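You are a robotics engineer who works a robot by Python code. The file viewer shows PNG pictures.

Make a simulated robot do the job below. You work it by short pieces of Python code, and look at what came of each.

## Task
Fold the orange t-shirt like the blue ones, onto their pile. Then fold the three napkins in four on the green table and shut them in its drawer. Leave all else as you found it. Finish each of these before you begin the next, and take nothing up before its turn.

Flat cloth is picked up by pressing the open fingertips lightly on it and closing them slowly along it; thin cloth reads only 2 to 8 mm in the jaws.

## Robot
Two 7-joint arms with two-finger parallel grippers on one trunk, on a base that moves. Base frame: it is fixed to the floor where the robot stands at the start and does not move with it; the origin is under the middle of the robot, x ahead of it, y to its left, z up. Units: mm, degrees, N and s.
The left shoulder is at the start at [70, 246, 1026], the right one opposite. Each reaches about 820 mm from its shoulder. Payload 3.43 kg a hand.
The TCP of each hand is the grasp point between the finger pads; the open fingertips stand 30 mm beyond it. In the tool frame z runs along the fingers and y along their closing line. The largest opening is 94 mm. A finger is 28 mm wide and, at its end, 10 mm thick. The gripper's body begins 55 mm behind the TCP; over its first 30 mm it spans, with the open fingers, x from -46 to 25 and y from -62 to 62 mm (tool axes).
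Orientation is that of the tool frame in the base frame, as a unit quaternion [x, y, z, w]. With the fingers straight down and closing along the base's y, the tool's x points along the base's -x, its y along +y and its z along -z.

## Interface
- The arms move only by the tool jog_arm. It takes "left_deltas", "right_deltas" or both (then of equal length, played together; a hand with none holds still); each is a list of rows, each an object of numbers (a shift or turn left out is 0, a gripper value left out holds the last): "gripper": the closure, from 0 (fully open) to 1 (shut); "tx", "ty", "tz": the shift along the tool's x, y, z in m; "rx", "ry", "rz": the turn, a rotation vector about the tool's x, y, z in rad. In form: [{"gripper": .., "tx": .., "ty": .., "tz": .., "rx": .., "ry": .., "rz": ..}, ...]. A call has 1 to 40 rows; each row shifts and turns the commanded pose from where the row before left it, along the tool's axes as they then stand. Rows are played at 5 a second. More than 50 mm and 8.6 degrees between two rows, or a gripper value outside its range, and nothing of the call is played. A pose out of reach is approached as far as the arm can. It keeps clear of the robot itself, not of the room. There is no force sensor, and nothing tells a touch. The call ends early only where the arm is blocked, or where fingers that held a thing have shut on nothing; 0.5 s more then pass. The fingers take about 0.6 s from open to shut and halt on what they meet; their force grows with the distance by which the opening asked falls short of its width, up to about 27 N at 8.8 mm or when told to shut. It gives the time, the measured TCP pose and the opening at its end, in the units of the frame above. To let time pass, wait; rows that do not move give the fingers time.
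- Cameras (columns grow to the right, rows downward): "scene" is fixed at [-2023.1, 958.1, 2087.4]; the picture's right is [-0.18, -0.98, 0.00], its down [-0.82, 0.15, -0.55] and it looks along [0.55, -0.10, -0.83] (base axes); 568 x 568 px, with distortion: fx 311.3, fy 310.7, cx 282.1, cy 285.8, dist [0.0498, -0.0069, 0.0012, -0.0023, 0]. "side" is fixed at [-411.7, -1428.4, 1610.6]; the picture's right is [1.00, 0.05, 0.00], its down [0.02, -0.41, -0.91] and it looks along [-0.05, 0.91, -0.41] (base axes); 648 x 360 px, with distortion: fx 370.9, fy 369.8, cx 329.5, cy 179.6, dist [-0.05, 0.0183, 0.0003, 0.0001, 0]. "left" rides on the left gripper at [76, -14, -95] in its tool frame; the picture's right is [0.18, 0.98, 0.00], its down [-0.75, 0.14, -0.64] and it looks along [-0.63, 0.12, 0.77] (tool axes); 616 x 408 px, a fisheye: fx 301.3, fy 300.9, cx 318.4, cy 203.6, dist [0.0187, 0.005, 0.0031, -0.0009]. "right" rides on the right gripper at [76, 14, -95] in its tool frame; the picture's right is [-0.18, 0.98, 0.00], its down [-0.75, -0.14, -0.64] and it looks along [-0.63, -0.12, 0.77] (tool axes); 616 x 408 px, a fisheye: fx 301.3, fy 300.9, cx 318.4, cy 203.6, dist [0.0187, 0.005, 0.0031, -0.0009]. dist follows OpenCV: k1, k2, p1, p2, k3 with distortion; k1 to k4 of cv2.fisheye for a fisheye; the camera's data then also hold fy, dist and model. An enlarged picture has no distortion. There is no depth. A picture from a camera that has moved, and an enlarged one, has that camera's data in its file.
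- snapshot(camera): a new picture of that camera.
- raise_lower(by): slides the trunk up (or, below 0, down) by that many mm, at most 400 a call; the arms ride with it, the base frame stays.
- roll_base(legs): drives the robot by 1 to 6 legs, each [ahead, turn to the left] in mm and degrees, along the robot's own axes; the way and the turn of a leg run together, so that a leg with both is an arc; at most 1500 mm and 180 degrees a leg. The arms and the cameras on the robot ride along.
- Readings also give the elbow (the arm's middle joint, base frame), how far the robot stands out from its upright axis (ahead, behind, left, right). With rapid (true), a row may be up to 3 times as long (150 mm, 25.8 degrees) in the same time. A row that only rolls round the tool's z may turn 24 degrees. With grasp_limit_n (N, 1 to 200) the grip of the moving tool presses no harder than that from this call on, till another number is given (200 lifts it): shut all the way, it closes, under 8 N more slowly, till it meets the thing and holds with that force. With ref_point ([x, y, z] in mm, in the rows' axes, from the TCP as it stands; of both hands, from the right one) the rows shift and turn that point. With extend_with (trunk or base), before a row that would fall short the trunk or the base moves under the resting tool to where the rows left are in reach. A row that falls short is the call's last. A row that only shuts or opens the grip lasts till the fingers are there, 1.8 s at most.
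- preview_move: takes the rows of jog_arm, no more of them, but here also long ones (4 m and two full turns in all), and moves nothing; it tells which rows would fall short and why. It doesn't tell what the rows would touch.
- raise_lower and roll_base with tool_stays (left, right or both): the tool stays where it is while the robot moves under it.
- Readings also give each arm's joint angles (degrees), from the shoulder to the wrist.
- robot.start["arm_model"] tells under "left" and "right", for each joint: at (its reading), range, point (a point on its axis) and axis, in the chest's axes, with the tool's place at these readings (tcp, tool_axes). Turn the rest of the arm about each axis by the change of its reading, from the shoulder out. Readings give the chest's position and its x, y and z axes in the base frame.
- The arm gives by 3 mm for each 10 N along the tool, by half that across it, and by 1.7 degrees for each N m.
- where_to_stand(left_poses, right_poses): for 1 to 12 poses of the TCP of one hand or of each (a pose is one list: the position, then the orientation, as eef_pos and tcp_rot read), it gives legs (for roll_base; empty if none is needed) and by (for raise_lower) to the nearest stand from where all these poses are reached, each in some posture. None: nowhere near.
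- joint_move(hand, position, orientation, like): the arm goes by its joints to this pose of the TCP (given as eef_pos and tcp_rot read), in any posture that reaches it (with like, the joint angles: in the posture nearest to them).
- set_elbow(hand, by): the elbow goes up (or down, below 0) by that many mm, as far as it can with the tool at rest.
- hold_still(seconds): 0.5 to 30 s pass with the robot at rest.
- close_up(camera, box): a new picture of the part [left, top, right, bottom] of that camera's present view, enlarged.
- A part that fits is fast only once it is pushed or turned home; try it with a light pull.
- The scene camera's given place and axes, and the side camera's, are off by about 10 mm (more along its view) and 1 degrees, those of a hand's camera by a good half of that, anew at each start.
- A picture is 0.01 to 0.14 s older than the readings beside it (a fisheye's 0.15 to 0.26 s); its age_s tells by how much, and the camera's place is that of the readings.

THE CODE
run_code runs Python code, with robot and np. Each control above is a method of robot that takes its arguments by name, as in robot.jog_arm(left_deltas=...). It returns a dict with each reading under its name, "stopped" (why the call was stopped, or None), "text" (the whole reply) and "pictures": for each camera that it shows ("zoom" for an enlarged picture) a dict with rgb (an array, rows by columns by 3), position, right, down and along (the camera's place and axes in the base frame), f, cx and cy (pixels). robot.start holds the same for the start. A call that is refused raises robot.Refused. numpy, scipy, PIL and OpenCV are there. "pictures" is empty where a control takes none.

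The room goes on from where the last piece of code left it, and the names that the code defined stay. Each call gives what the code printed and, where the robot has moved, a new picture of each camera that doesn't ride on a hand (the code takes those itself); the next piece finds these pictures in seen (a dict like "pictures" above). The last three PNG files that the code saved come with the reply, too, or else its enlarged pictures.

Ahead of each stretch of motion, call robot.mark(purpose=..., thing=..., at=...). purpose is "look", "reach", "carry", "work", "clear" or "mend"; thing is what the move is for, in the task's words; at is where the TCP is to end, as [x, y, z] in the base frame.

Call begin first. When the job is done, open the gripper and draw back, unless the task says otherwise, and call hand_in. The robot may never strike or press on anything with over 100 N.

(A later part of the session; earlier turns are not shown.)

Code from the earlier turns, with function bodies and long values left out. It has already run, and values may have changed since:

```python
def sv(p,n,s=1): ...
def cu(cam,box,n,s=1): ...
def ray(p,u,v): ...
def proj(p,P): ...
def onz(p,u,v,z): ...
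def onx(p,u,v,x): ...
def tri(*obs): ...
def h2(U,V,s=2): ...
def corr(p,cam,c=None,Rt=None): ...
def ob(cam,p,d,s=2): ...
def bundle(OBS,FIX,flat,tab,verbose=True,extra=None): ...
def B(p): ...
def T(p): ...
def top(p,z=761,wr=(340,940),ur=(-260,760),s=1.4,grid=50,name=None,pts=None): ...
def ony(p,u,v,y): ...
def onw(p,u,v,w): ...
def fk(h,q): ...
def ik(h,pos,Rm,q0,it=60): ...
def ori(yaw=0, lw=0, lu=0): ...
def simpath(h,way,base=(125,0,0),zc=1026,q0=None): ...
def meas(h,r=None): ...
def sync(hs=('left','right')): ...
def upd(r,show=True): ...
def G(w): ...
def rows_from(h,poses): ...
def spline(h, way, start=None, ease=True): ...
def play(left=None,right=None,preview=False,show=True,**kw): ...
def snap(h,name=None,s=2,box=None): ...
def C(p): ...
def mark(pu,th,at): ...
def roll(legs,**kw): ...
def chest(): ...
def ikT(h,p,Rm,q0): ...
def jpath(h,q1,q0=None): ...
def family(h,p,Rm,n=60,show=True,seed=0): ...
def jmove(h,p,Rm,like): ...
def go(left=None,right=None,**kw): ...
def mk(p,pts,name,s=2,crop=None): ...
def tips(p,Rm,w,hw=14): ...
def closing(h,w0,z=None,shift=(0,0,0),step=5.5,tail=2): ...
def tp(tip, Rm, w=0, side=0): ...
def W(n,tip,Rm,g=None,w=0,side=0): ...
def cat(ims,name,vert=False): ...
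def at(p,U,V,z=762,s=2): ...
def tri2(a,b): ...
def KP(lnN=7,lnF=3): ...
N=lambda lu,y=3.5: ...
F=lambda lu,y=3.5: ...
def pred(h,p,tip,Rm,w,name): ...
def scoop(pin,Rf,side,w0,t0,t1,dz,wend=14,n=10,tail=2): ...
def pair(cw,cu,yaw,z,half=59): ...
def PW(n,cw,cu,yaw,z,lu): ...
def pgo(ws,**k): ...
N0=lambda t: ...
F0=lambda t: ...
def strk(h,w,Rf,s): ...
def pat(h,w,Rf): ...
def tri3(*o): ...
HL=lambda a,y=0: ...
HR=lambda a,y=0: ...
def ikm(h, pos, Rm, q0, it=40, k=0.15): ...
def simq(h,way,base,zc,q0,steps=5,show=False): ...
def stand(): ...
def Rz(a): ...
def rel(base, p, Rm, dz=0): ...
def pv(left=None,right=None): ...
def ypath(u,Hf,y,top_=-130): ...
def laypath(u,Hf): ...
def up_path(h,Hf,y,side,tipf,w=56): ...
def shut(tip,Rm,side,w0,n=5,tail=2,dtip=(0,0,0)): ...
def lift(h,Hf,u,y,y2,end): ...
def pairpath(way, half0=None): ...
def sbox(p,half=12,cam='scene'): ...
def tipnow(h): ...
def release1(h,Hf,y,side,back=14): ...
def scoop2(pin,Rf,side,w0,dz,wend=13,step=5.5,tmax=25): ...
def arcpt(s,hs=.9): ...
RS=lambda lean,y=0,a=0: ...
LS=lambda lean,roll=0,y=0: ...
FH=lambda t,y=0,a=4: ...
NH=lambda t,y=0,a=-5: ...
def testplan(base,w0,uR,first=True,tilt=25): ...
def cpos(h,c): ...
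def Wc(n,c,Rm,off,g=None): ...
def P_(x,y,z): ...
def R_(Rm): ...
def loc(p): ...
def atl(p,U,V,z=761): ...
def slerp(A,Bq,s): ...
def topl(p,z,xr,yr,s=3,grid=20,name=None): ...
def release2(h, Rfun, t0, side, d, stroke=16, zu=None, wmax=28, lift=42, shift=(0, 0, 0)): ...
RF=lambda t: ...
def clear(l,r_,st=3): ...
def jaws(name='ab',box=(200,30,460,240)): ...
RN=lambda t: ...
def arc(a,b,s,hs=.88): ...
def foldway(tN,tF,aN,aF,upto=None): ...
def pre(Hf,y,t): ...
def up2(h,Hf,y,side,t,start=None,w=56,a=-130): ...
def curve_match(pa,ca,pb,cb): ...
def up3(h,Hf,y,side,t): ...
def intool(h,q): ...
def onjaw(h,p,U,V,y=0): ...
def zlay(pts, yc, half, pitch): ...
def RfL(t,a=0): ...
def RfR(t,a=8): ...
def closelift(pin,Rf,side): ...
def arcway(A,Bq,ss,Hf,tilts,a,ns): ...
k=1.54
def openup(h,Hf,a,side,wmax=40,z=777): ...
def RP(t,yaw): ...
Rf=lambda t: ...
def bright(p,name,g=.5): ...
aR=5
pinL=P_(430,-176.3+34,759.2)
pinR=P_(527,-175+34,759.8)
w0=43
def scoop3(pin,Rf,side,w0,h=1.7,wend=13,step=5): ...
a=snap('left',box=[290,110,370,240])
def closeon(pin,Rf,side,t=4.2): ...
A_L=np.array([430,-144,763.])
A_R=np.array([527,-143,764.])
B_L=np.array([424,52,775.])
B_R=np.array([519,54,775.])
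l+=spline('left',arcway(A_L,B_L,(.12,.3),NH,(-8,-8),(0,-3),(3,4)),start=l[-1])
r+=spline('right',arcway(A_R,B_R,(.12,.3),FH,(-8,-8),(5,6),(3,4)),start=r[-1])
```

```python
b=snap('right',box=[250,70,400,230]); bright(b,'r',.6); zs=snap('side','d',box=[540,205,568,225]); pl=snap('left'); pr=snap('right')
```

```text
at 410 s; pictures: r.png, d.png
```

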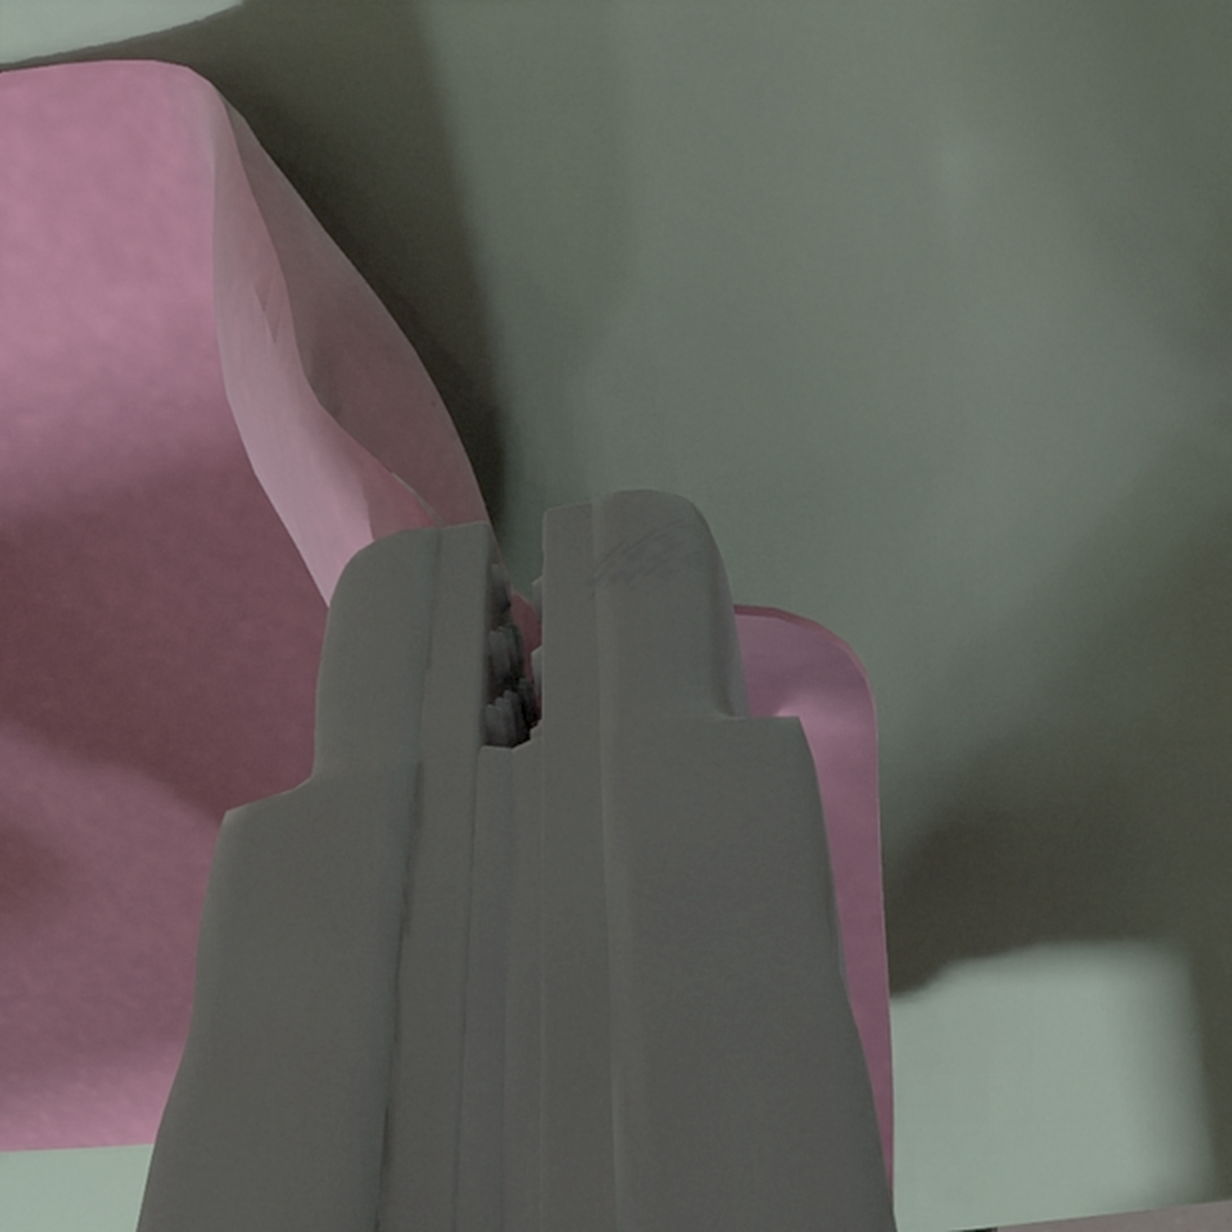

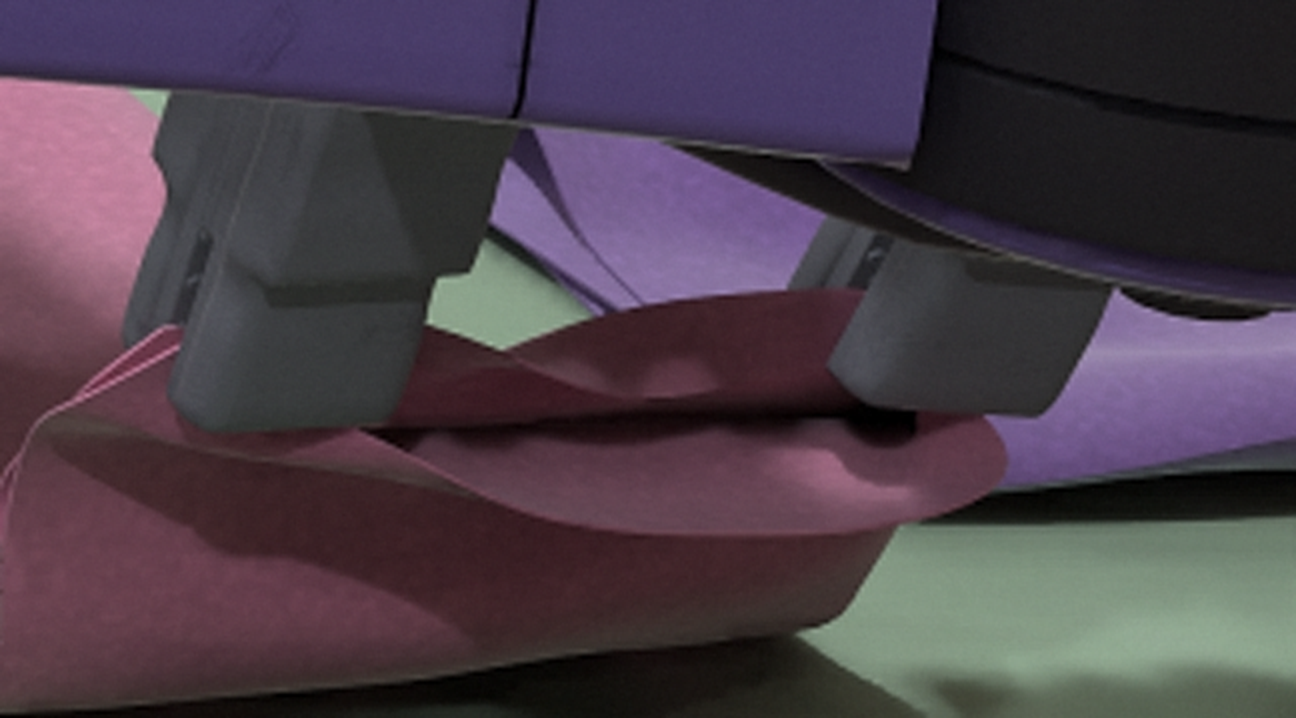

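```python
l=spline('left',[W(4,P_(428,-42,845),R_(NH(0,0,-6))),W(4,P_(426,14,831),R_(NH(10,0,-6))),W(3,P_(424,44,803),R_(NH(17,0,-5))),W(4,P_(423,56,777),R_(NH(20,0,-5)))])
r=spline('right',[W(4,P_(523,-43,841),R_(FH(0,0,6))),W(4,P_(520,10,829),R_(FH(10,0,6))),W(3,P_(518,41,803),R_(FH(17,0,5))),W(4,P_(517,53,779),R_(FH(20,0,5)))])
mark('work','pink napkin',l[-1][0])
go(l,r)
z=snap('side','d',box=[505,192,570,237]); ja,jb=jaws(box=(150,30,510,290))
```

```text
t 413.9 stopped None base [38.  73.5] -7.7 chest z 1023.4
  left [464.6  82.9 805.5] err [1.1 0.1 0.4] 0.2 w 1.9 q [118, 40, 54, 122, -65, -52, 86] elb [ 375.  445. 1119.]
  right [561.5  66.3 807.2] err [ 0.  -0.2  0.1] 0.1 w 1.9 q [96, -17, 68, 45, -33, -121, -79] elb [ 354. -107. 1043.]
at 414 s; pictures: scene, side, d.png, ab.png
```

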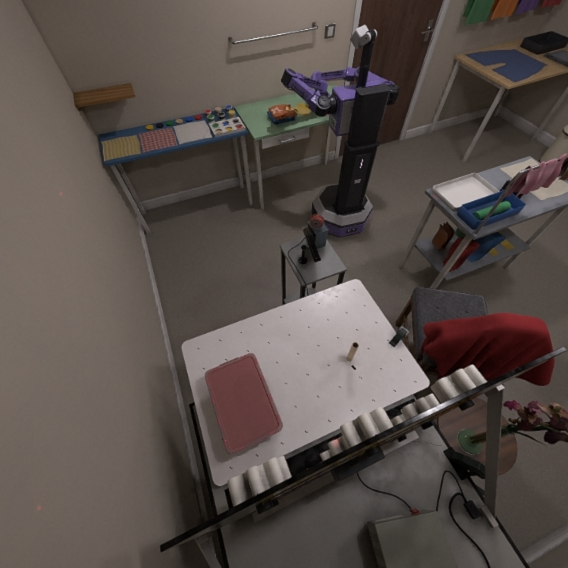

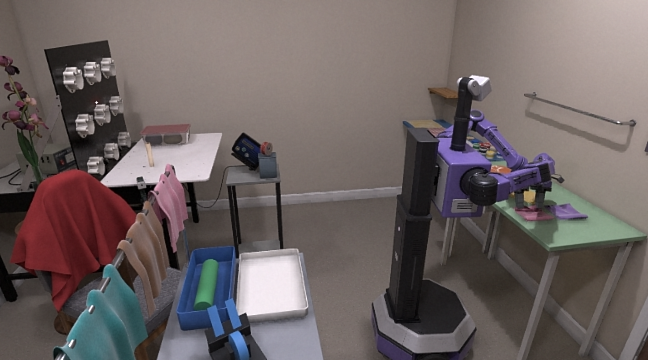

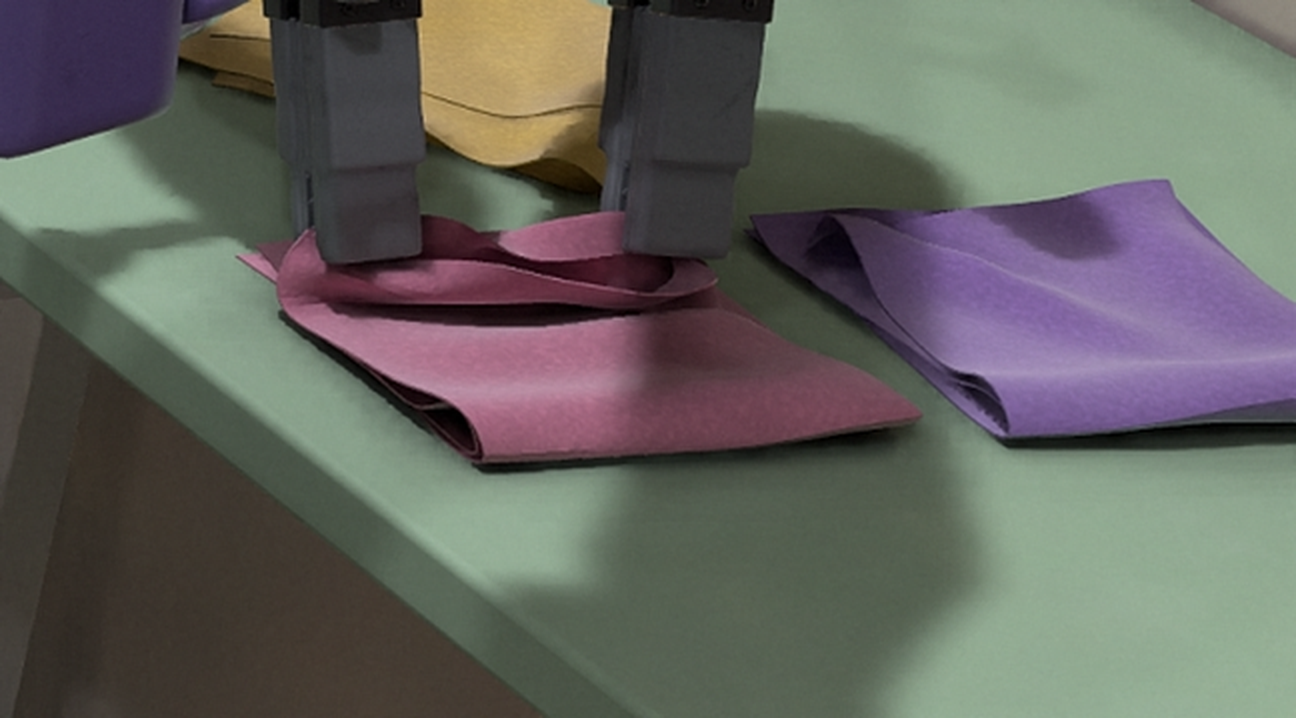

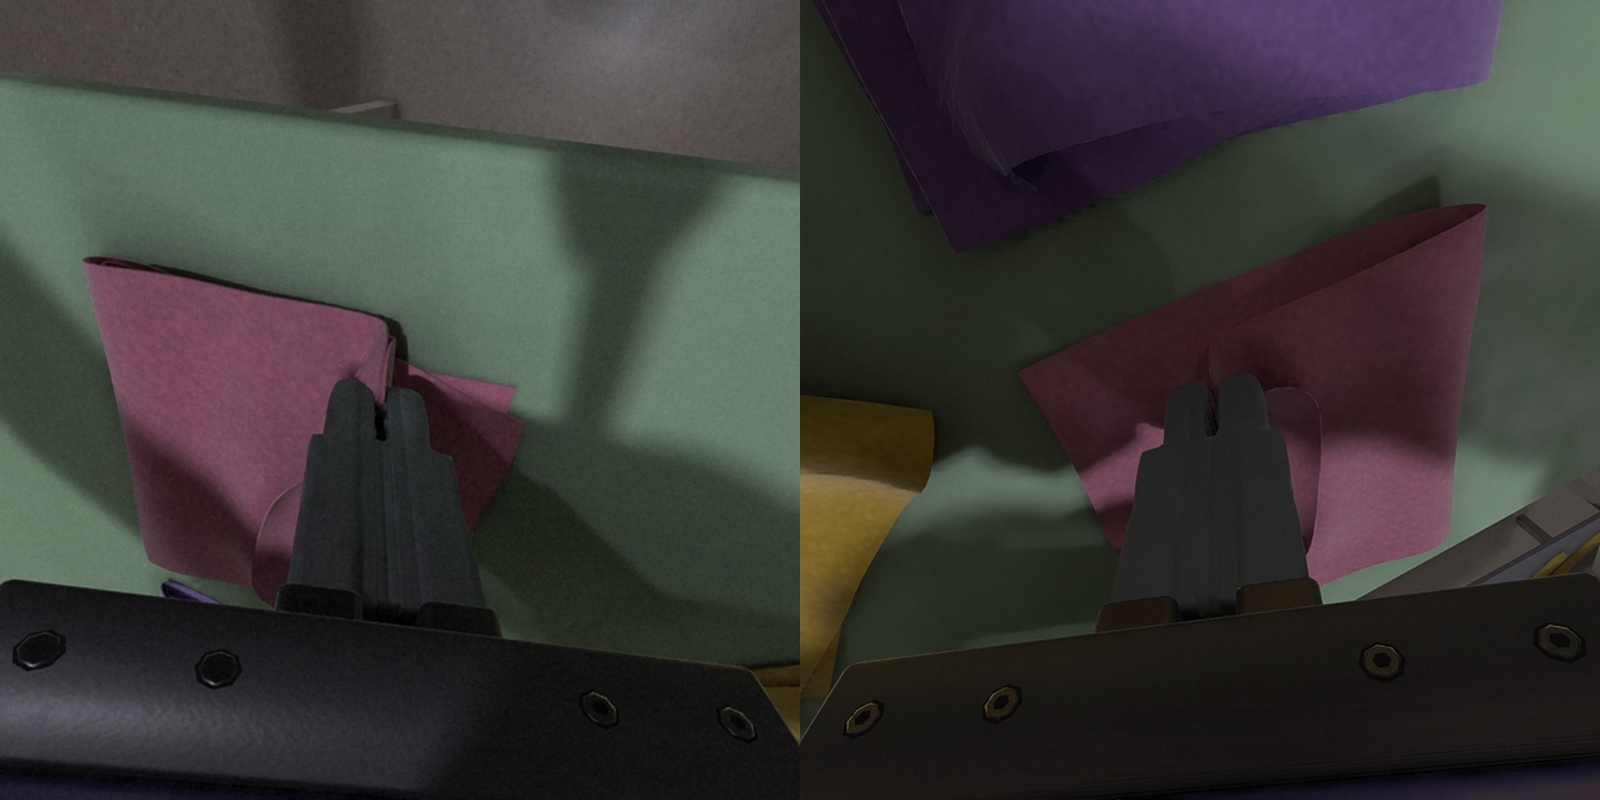

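```python
print('spine near',loc(tri2((ja,83*k,260*k),(z,481,458))[0]),'far',loc(tri2((jb,687*k,206*k),(z,921,414))[0]))
print('ends',atl(ja,517*k,388*k,761),atl(ja,523*k,423*k,763),atl(jb,219*k,374*k,765))
print('apex',loc(tri2((ja,390*k,330*k),(z,277,290))[0]))
print('flap',[ (loc(p_),er) for p_,er in curve_match(jb,[(515*k,400*k),(521*k,450*k),(518*k,510*k)],z,[(716,272),(705,290),(670,302),(620,296),(560,280),(500,264),(440,259)])])
```

```text
spine near [412.5 -44.8 765.2] far [546.8 -34.8 771.3]
ends [406.8  89.1 761. ] [414.8  94.4 763. ] [544.2  96.9 765. ]
apex [400.7  53.  766.6]
flap [(array([517.8,  26.6, 785.2]), 0.2), (array([493.7,  22.8, 778.8]), 0.0), (array([471.6,  27.4, 782.6]), 0.0)]
at 414 s; pictures: none, as the robot has not moved
```

```python
l=spline('left',[W(2,P_(424,61,777),R_(NH(14,0,-5)),1.0),W(2,P_(424,61,777),R_(NH(8,0,-5)),G(16),16,-1),W(3,P_(424,65,775),R_(NH(2,0,-5)),G(34),34,-1),W(3,P_(423,82,772),R_(NH(0,0,-5)),G(34),34,-1),W(4,P_(423,85,820),R_(NH(0,0,-5)),G(30),30,-1)])
r=spline('right',[W(2,P_(518,55,779),R_(FH(14,0,5)),1.0),W(2,P_(518,55,779),R_(FH(8,0,5)),G(16),16,1),W(3,P_(518,60,779),R_(FH(2,0,5)),G(34),34,1),W(3,P_(518,80,780),R_(FH(0,0,5)),G(30),30,1),W(4,P_(518,83,825),R_(FH(0,0,5)),G(30),30,1)])
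mark('clear','pink napkin',l[-1][0])
go(l,r)
z=snap('side','d',box=[510,196,560,232]); ja,jb=jaws(box=(130,10,430,260))
```

```text
t 417.3 stopped None base [38.  73.5] -7.7 chest z 1023.3
  left [468.8 116.3 850.4] err [0.7 0.1 0.5] 0.2 w 31.0 q [130, 32, 52, 120, -50, -73, 93] elb [ 361.  412. 1177.]
  right [567.9 100.4 854.8] err [ 0.8 -0.4 -0.1] 0.3 w 31.4 q [99, -7, 79, 55, -38, -107, -85] elb [ 361. -151. 1062.]
at 417 s; pictures: scene, side, d.png, ab.png
```

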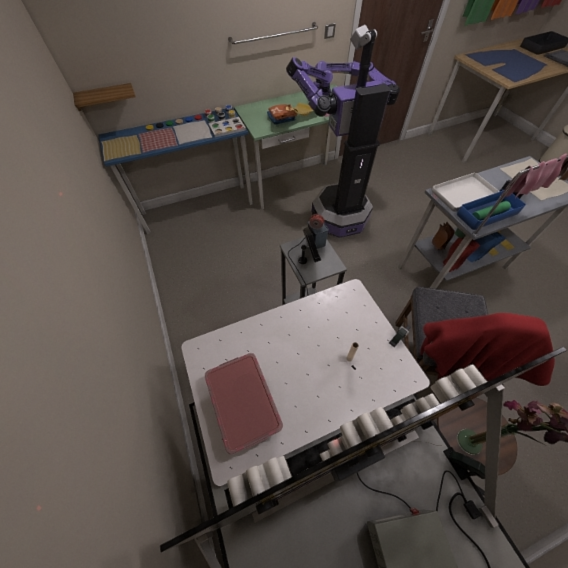

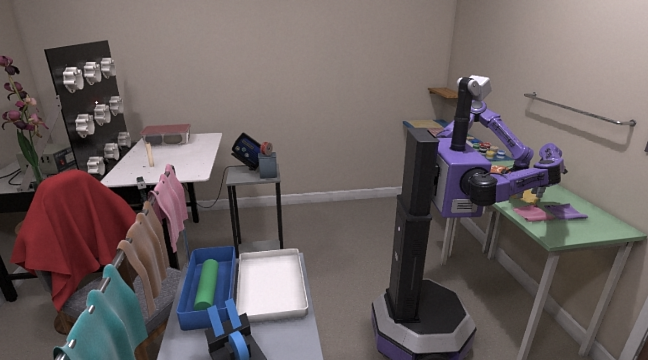

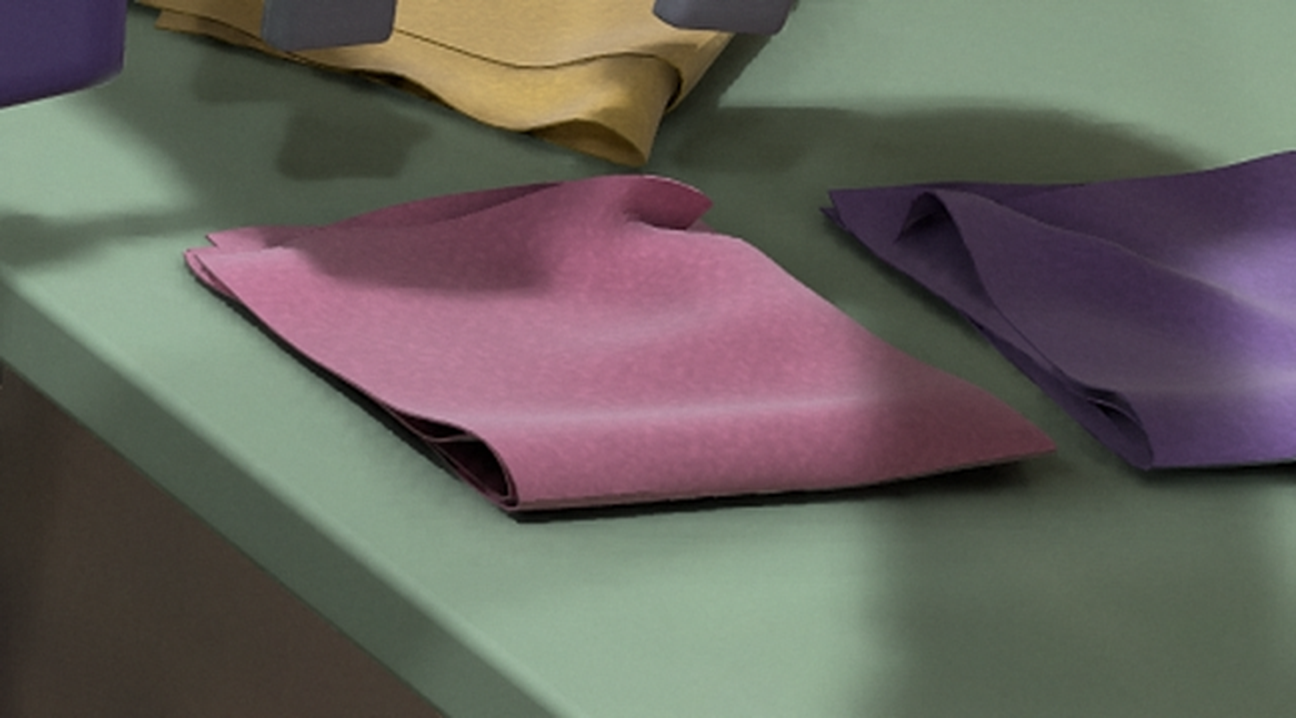

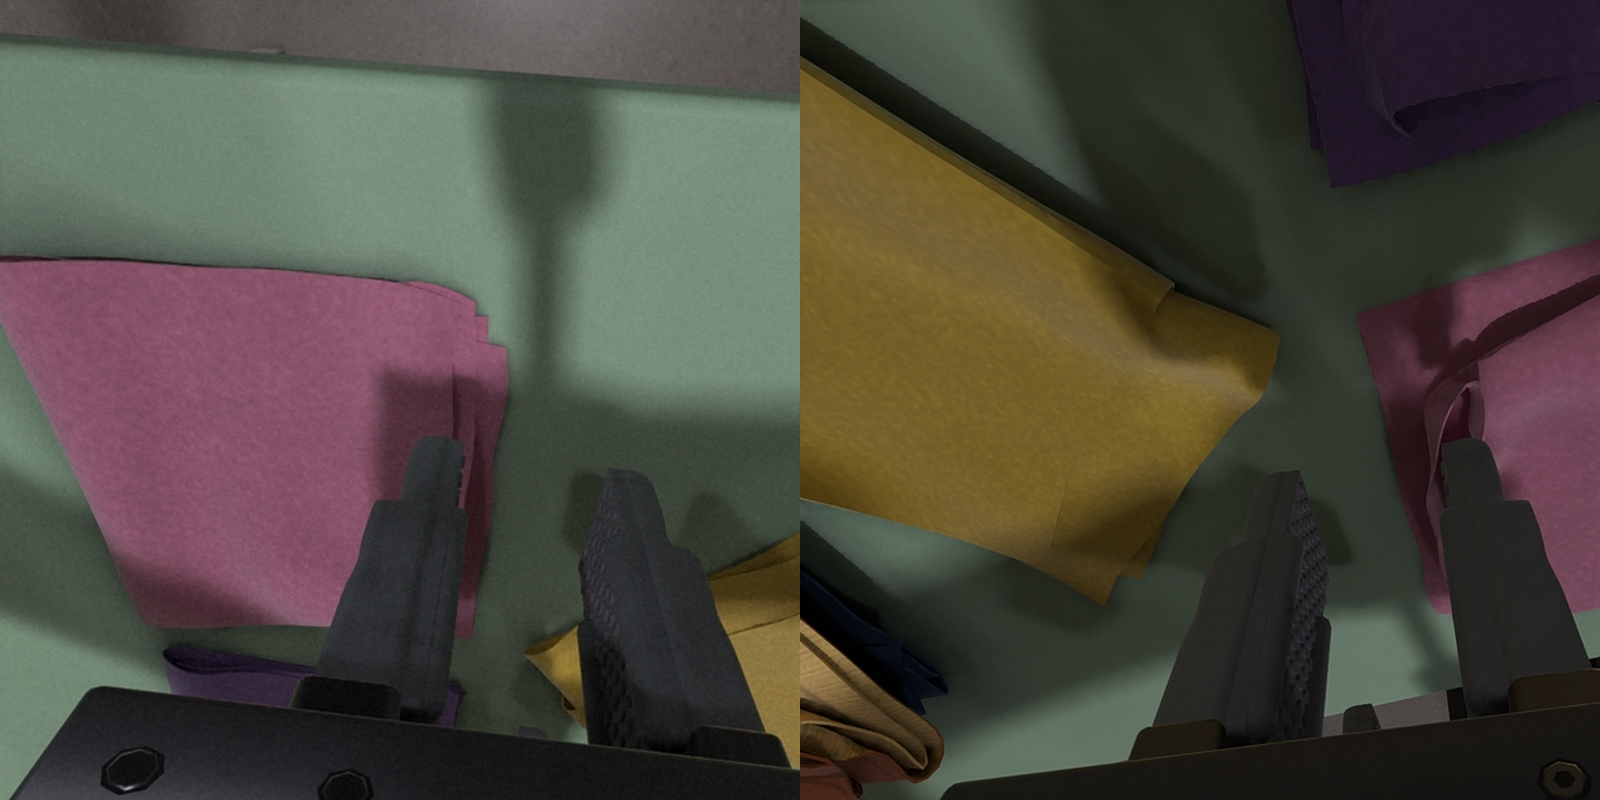

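```python
b=snap('right','r',box=[330,90,430,190])
print(loc(tri2((jb,668*k,383*k),(z,712,204))[0]),tri2((jb,668*k,383*k),(z,712,204))[1])
print(atl(jb,557*k,314*k,765),atl(jb,680*k,362*k,770),atl(jb,795*k,292*k,770))
```

```text
[524.2  69.3 778.9] [1.1, 1.1]
[543.2  98.2 765. ] [524.8  65.3 770. ] [537.9  33.  770. ]
at 417 s; pictures: r.png
```

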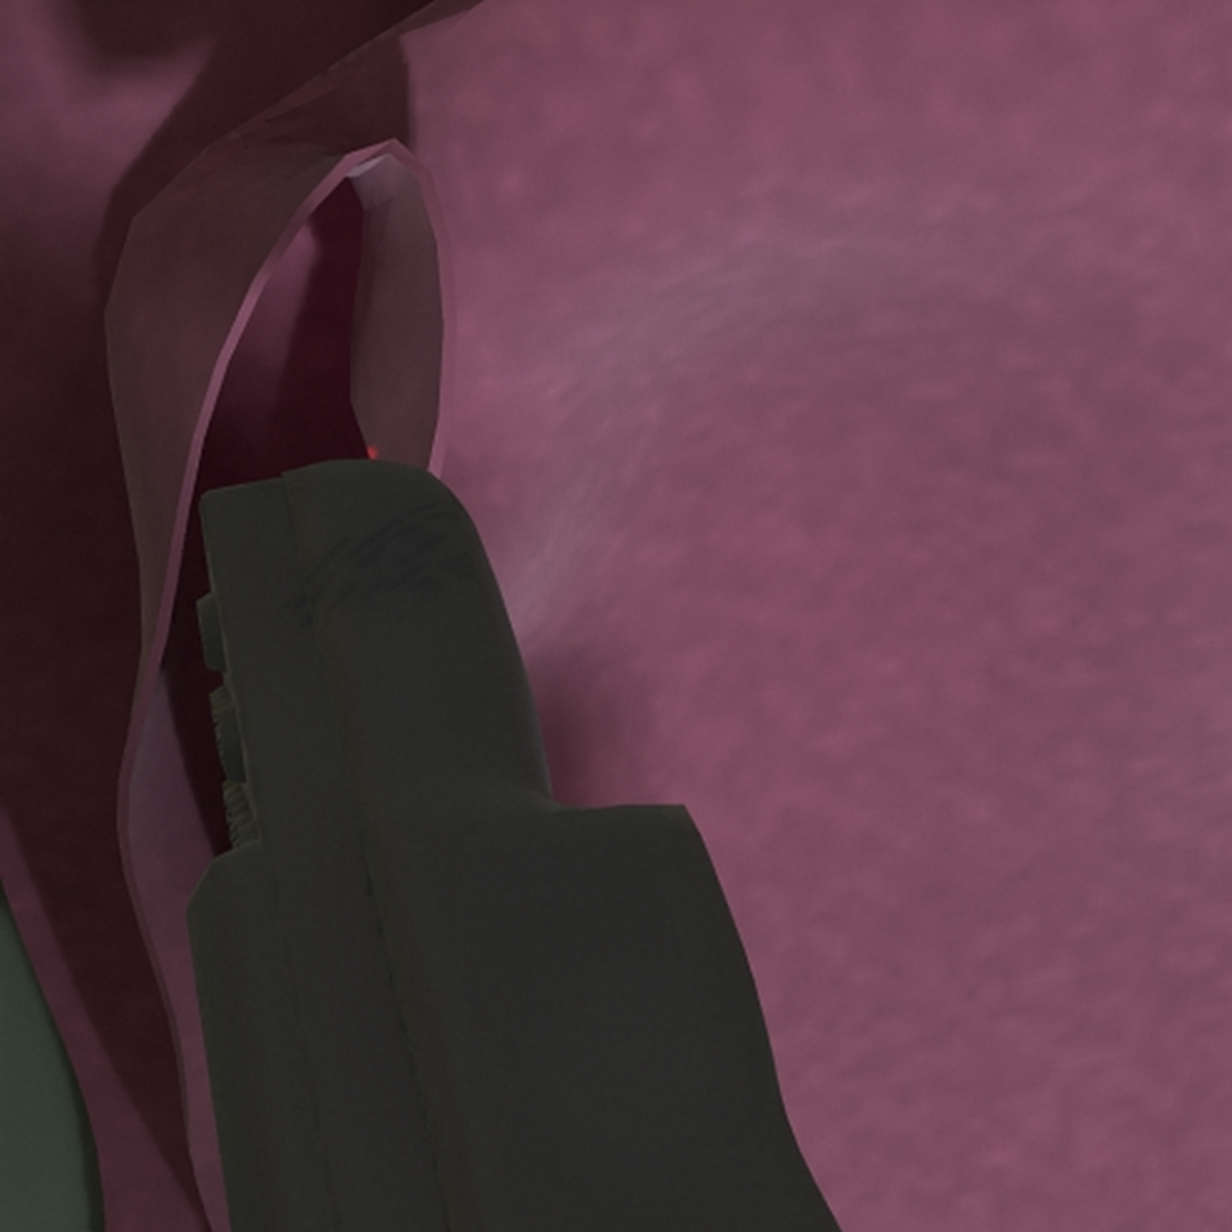

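```python
RF=R_(FH(0,0,3))
r=spline('right',[W(4,P_(514,42,792),RF,G(13)),W(3,P_(514,44,769.5),RF,G(13)),W(6,P_(514,90,767.5),RF,G(13)),W(4,P_(514,92,830),RF,G(24))])
l=spline('left',[W(8,P_(415,125,870),R_(NH(0,-10,-8)),G(31))])
mark('work','pink napkin',r[12][0])
go(l,r)
z=snap('side','d',box=[510,196,560,232]); pr=snap('right','r'); pl=snap('left','l')
```

```text
t 421.2 stopped None base [38.  73.5] -7.7 chest z 1023.5
  left [463.1 143.6 900.1] err [1.  0.6 0.4] 0.2 w 31.0 q [136, 41, 55, 125, -47, -80, 83] elb [ 331.  457. 1181.]
  right [561.6  94.9 860. ] err [ 0.3 -0.7  0. ] 0.3 w 24.3 q [100, -4, 80, 61, -41, -105, -83] elb [ 361. -168. 1068.]
at 421 s; pictures: scene, side, d.png, r.png, l.png
```

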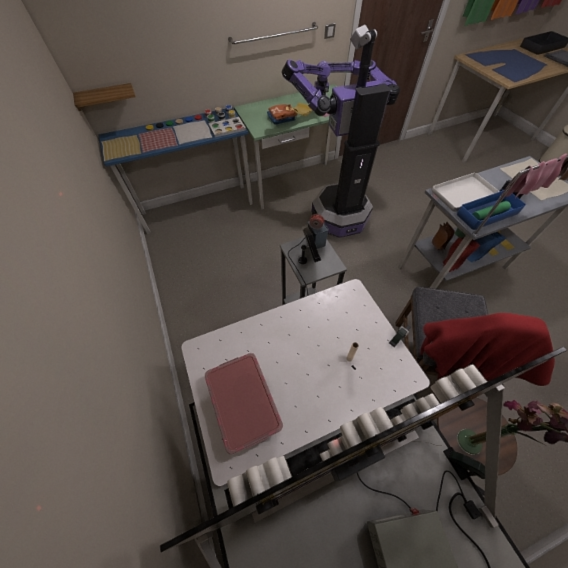

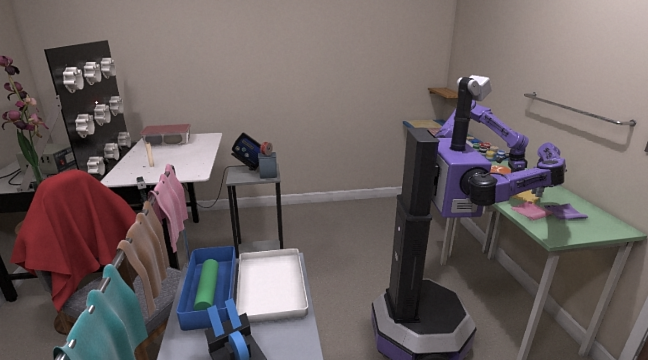

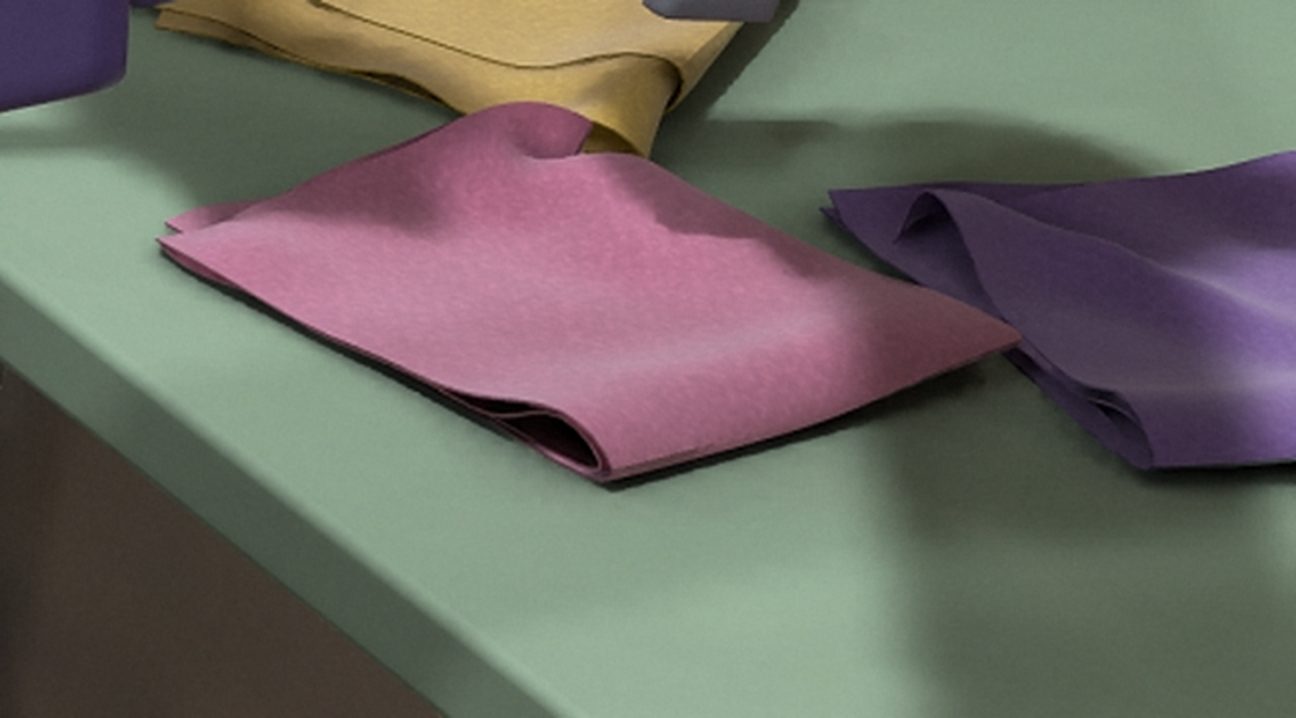

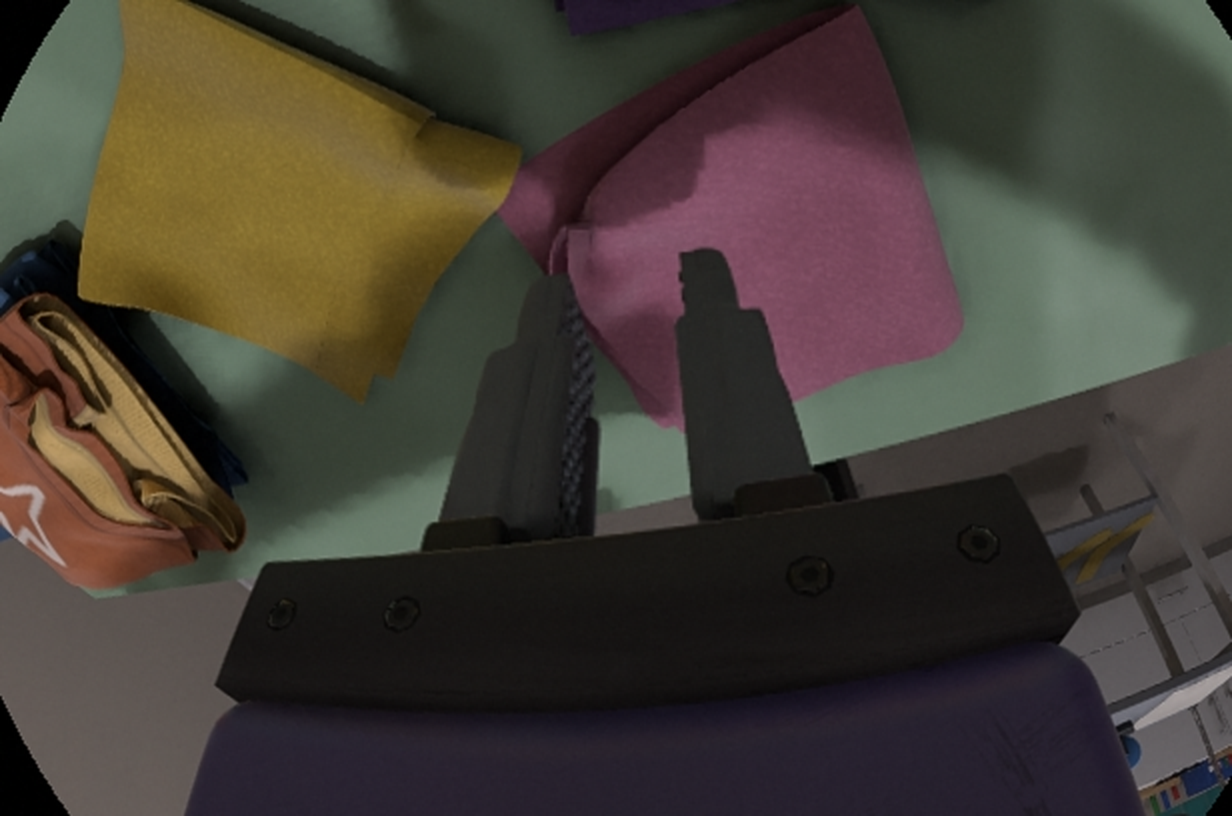

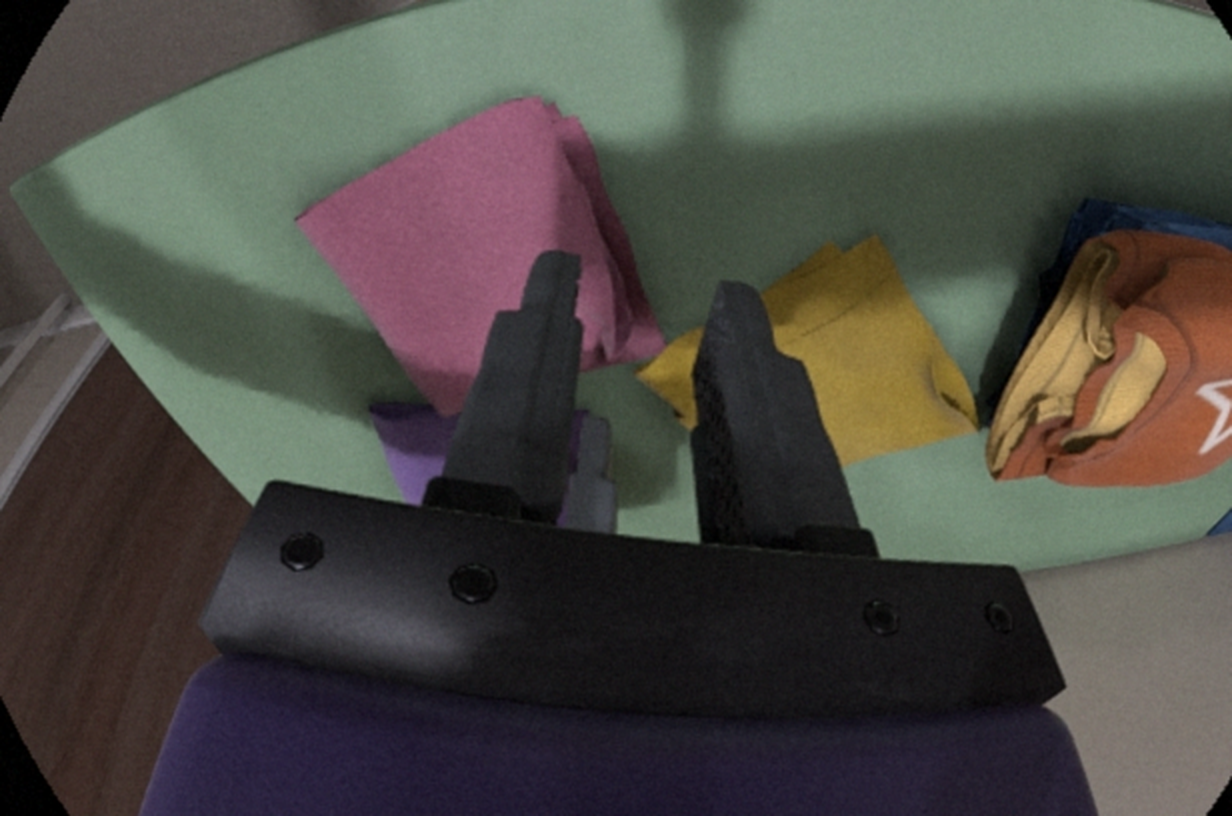

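```python
print('corners',atl(pl,296,218,765),atl(pl,542,97,763),atl(pl,578,118,761),atl(pr,858,5,770),atl(pr,497,212,763))
print('curl',loc(tri2((pr,571,226),(z,591,122))[0]),tri2((pr,571,226),(z,591,122))[1],loc(tri2((pl,617,365),(z,591,122))[0]))
a=topl(pl,765,(380,600),(-50,160),3.5); b=topl(pr,765,(380,600),(-50,160),3.5); cat([a,b],'ab')
a=snap('left','l',box=[270,130,350,200]); b=snap('right','r',box=[250,85,320,155])
```

```text
corners [443.9 -32.5 765. ] [397.5  86.3 763. ] [407.   99.2 761. ] [571.7  13.8 770. ] [520.8 137.2 763. ]
curl [517.4 110.4 779.8] [0.1, 0.1] [520.5 114.2 777.8]
at 421 s; pictures: ab.png, l.png, r.png
```

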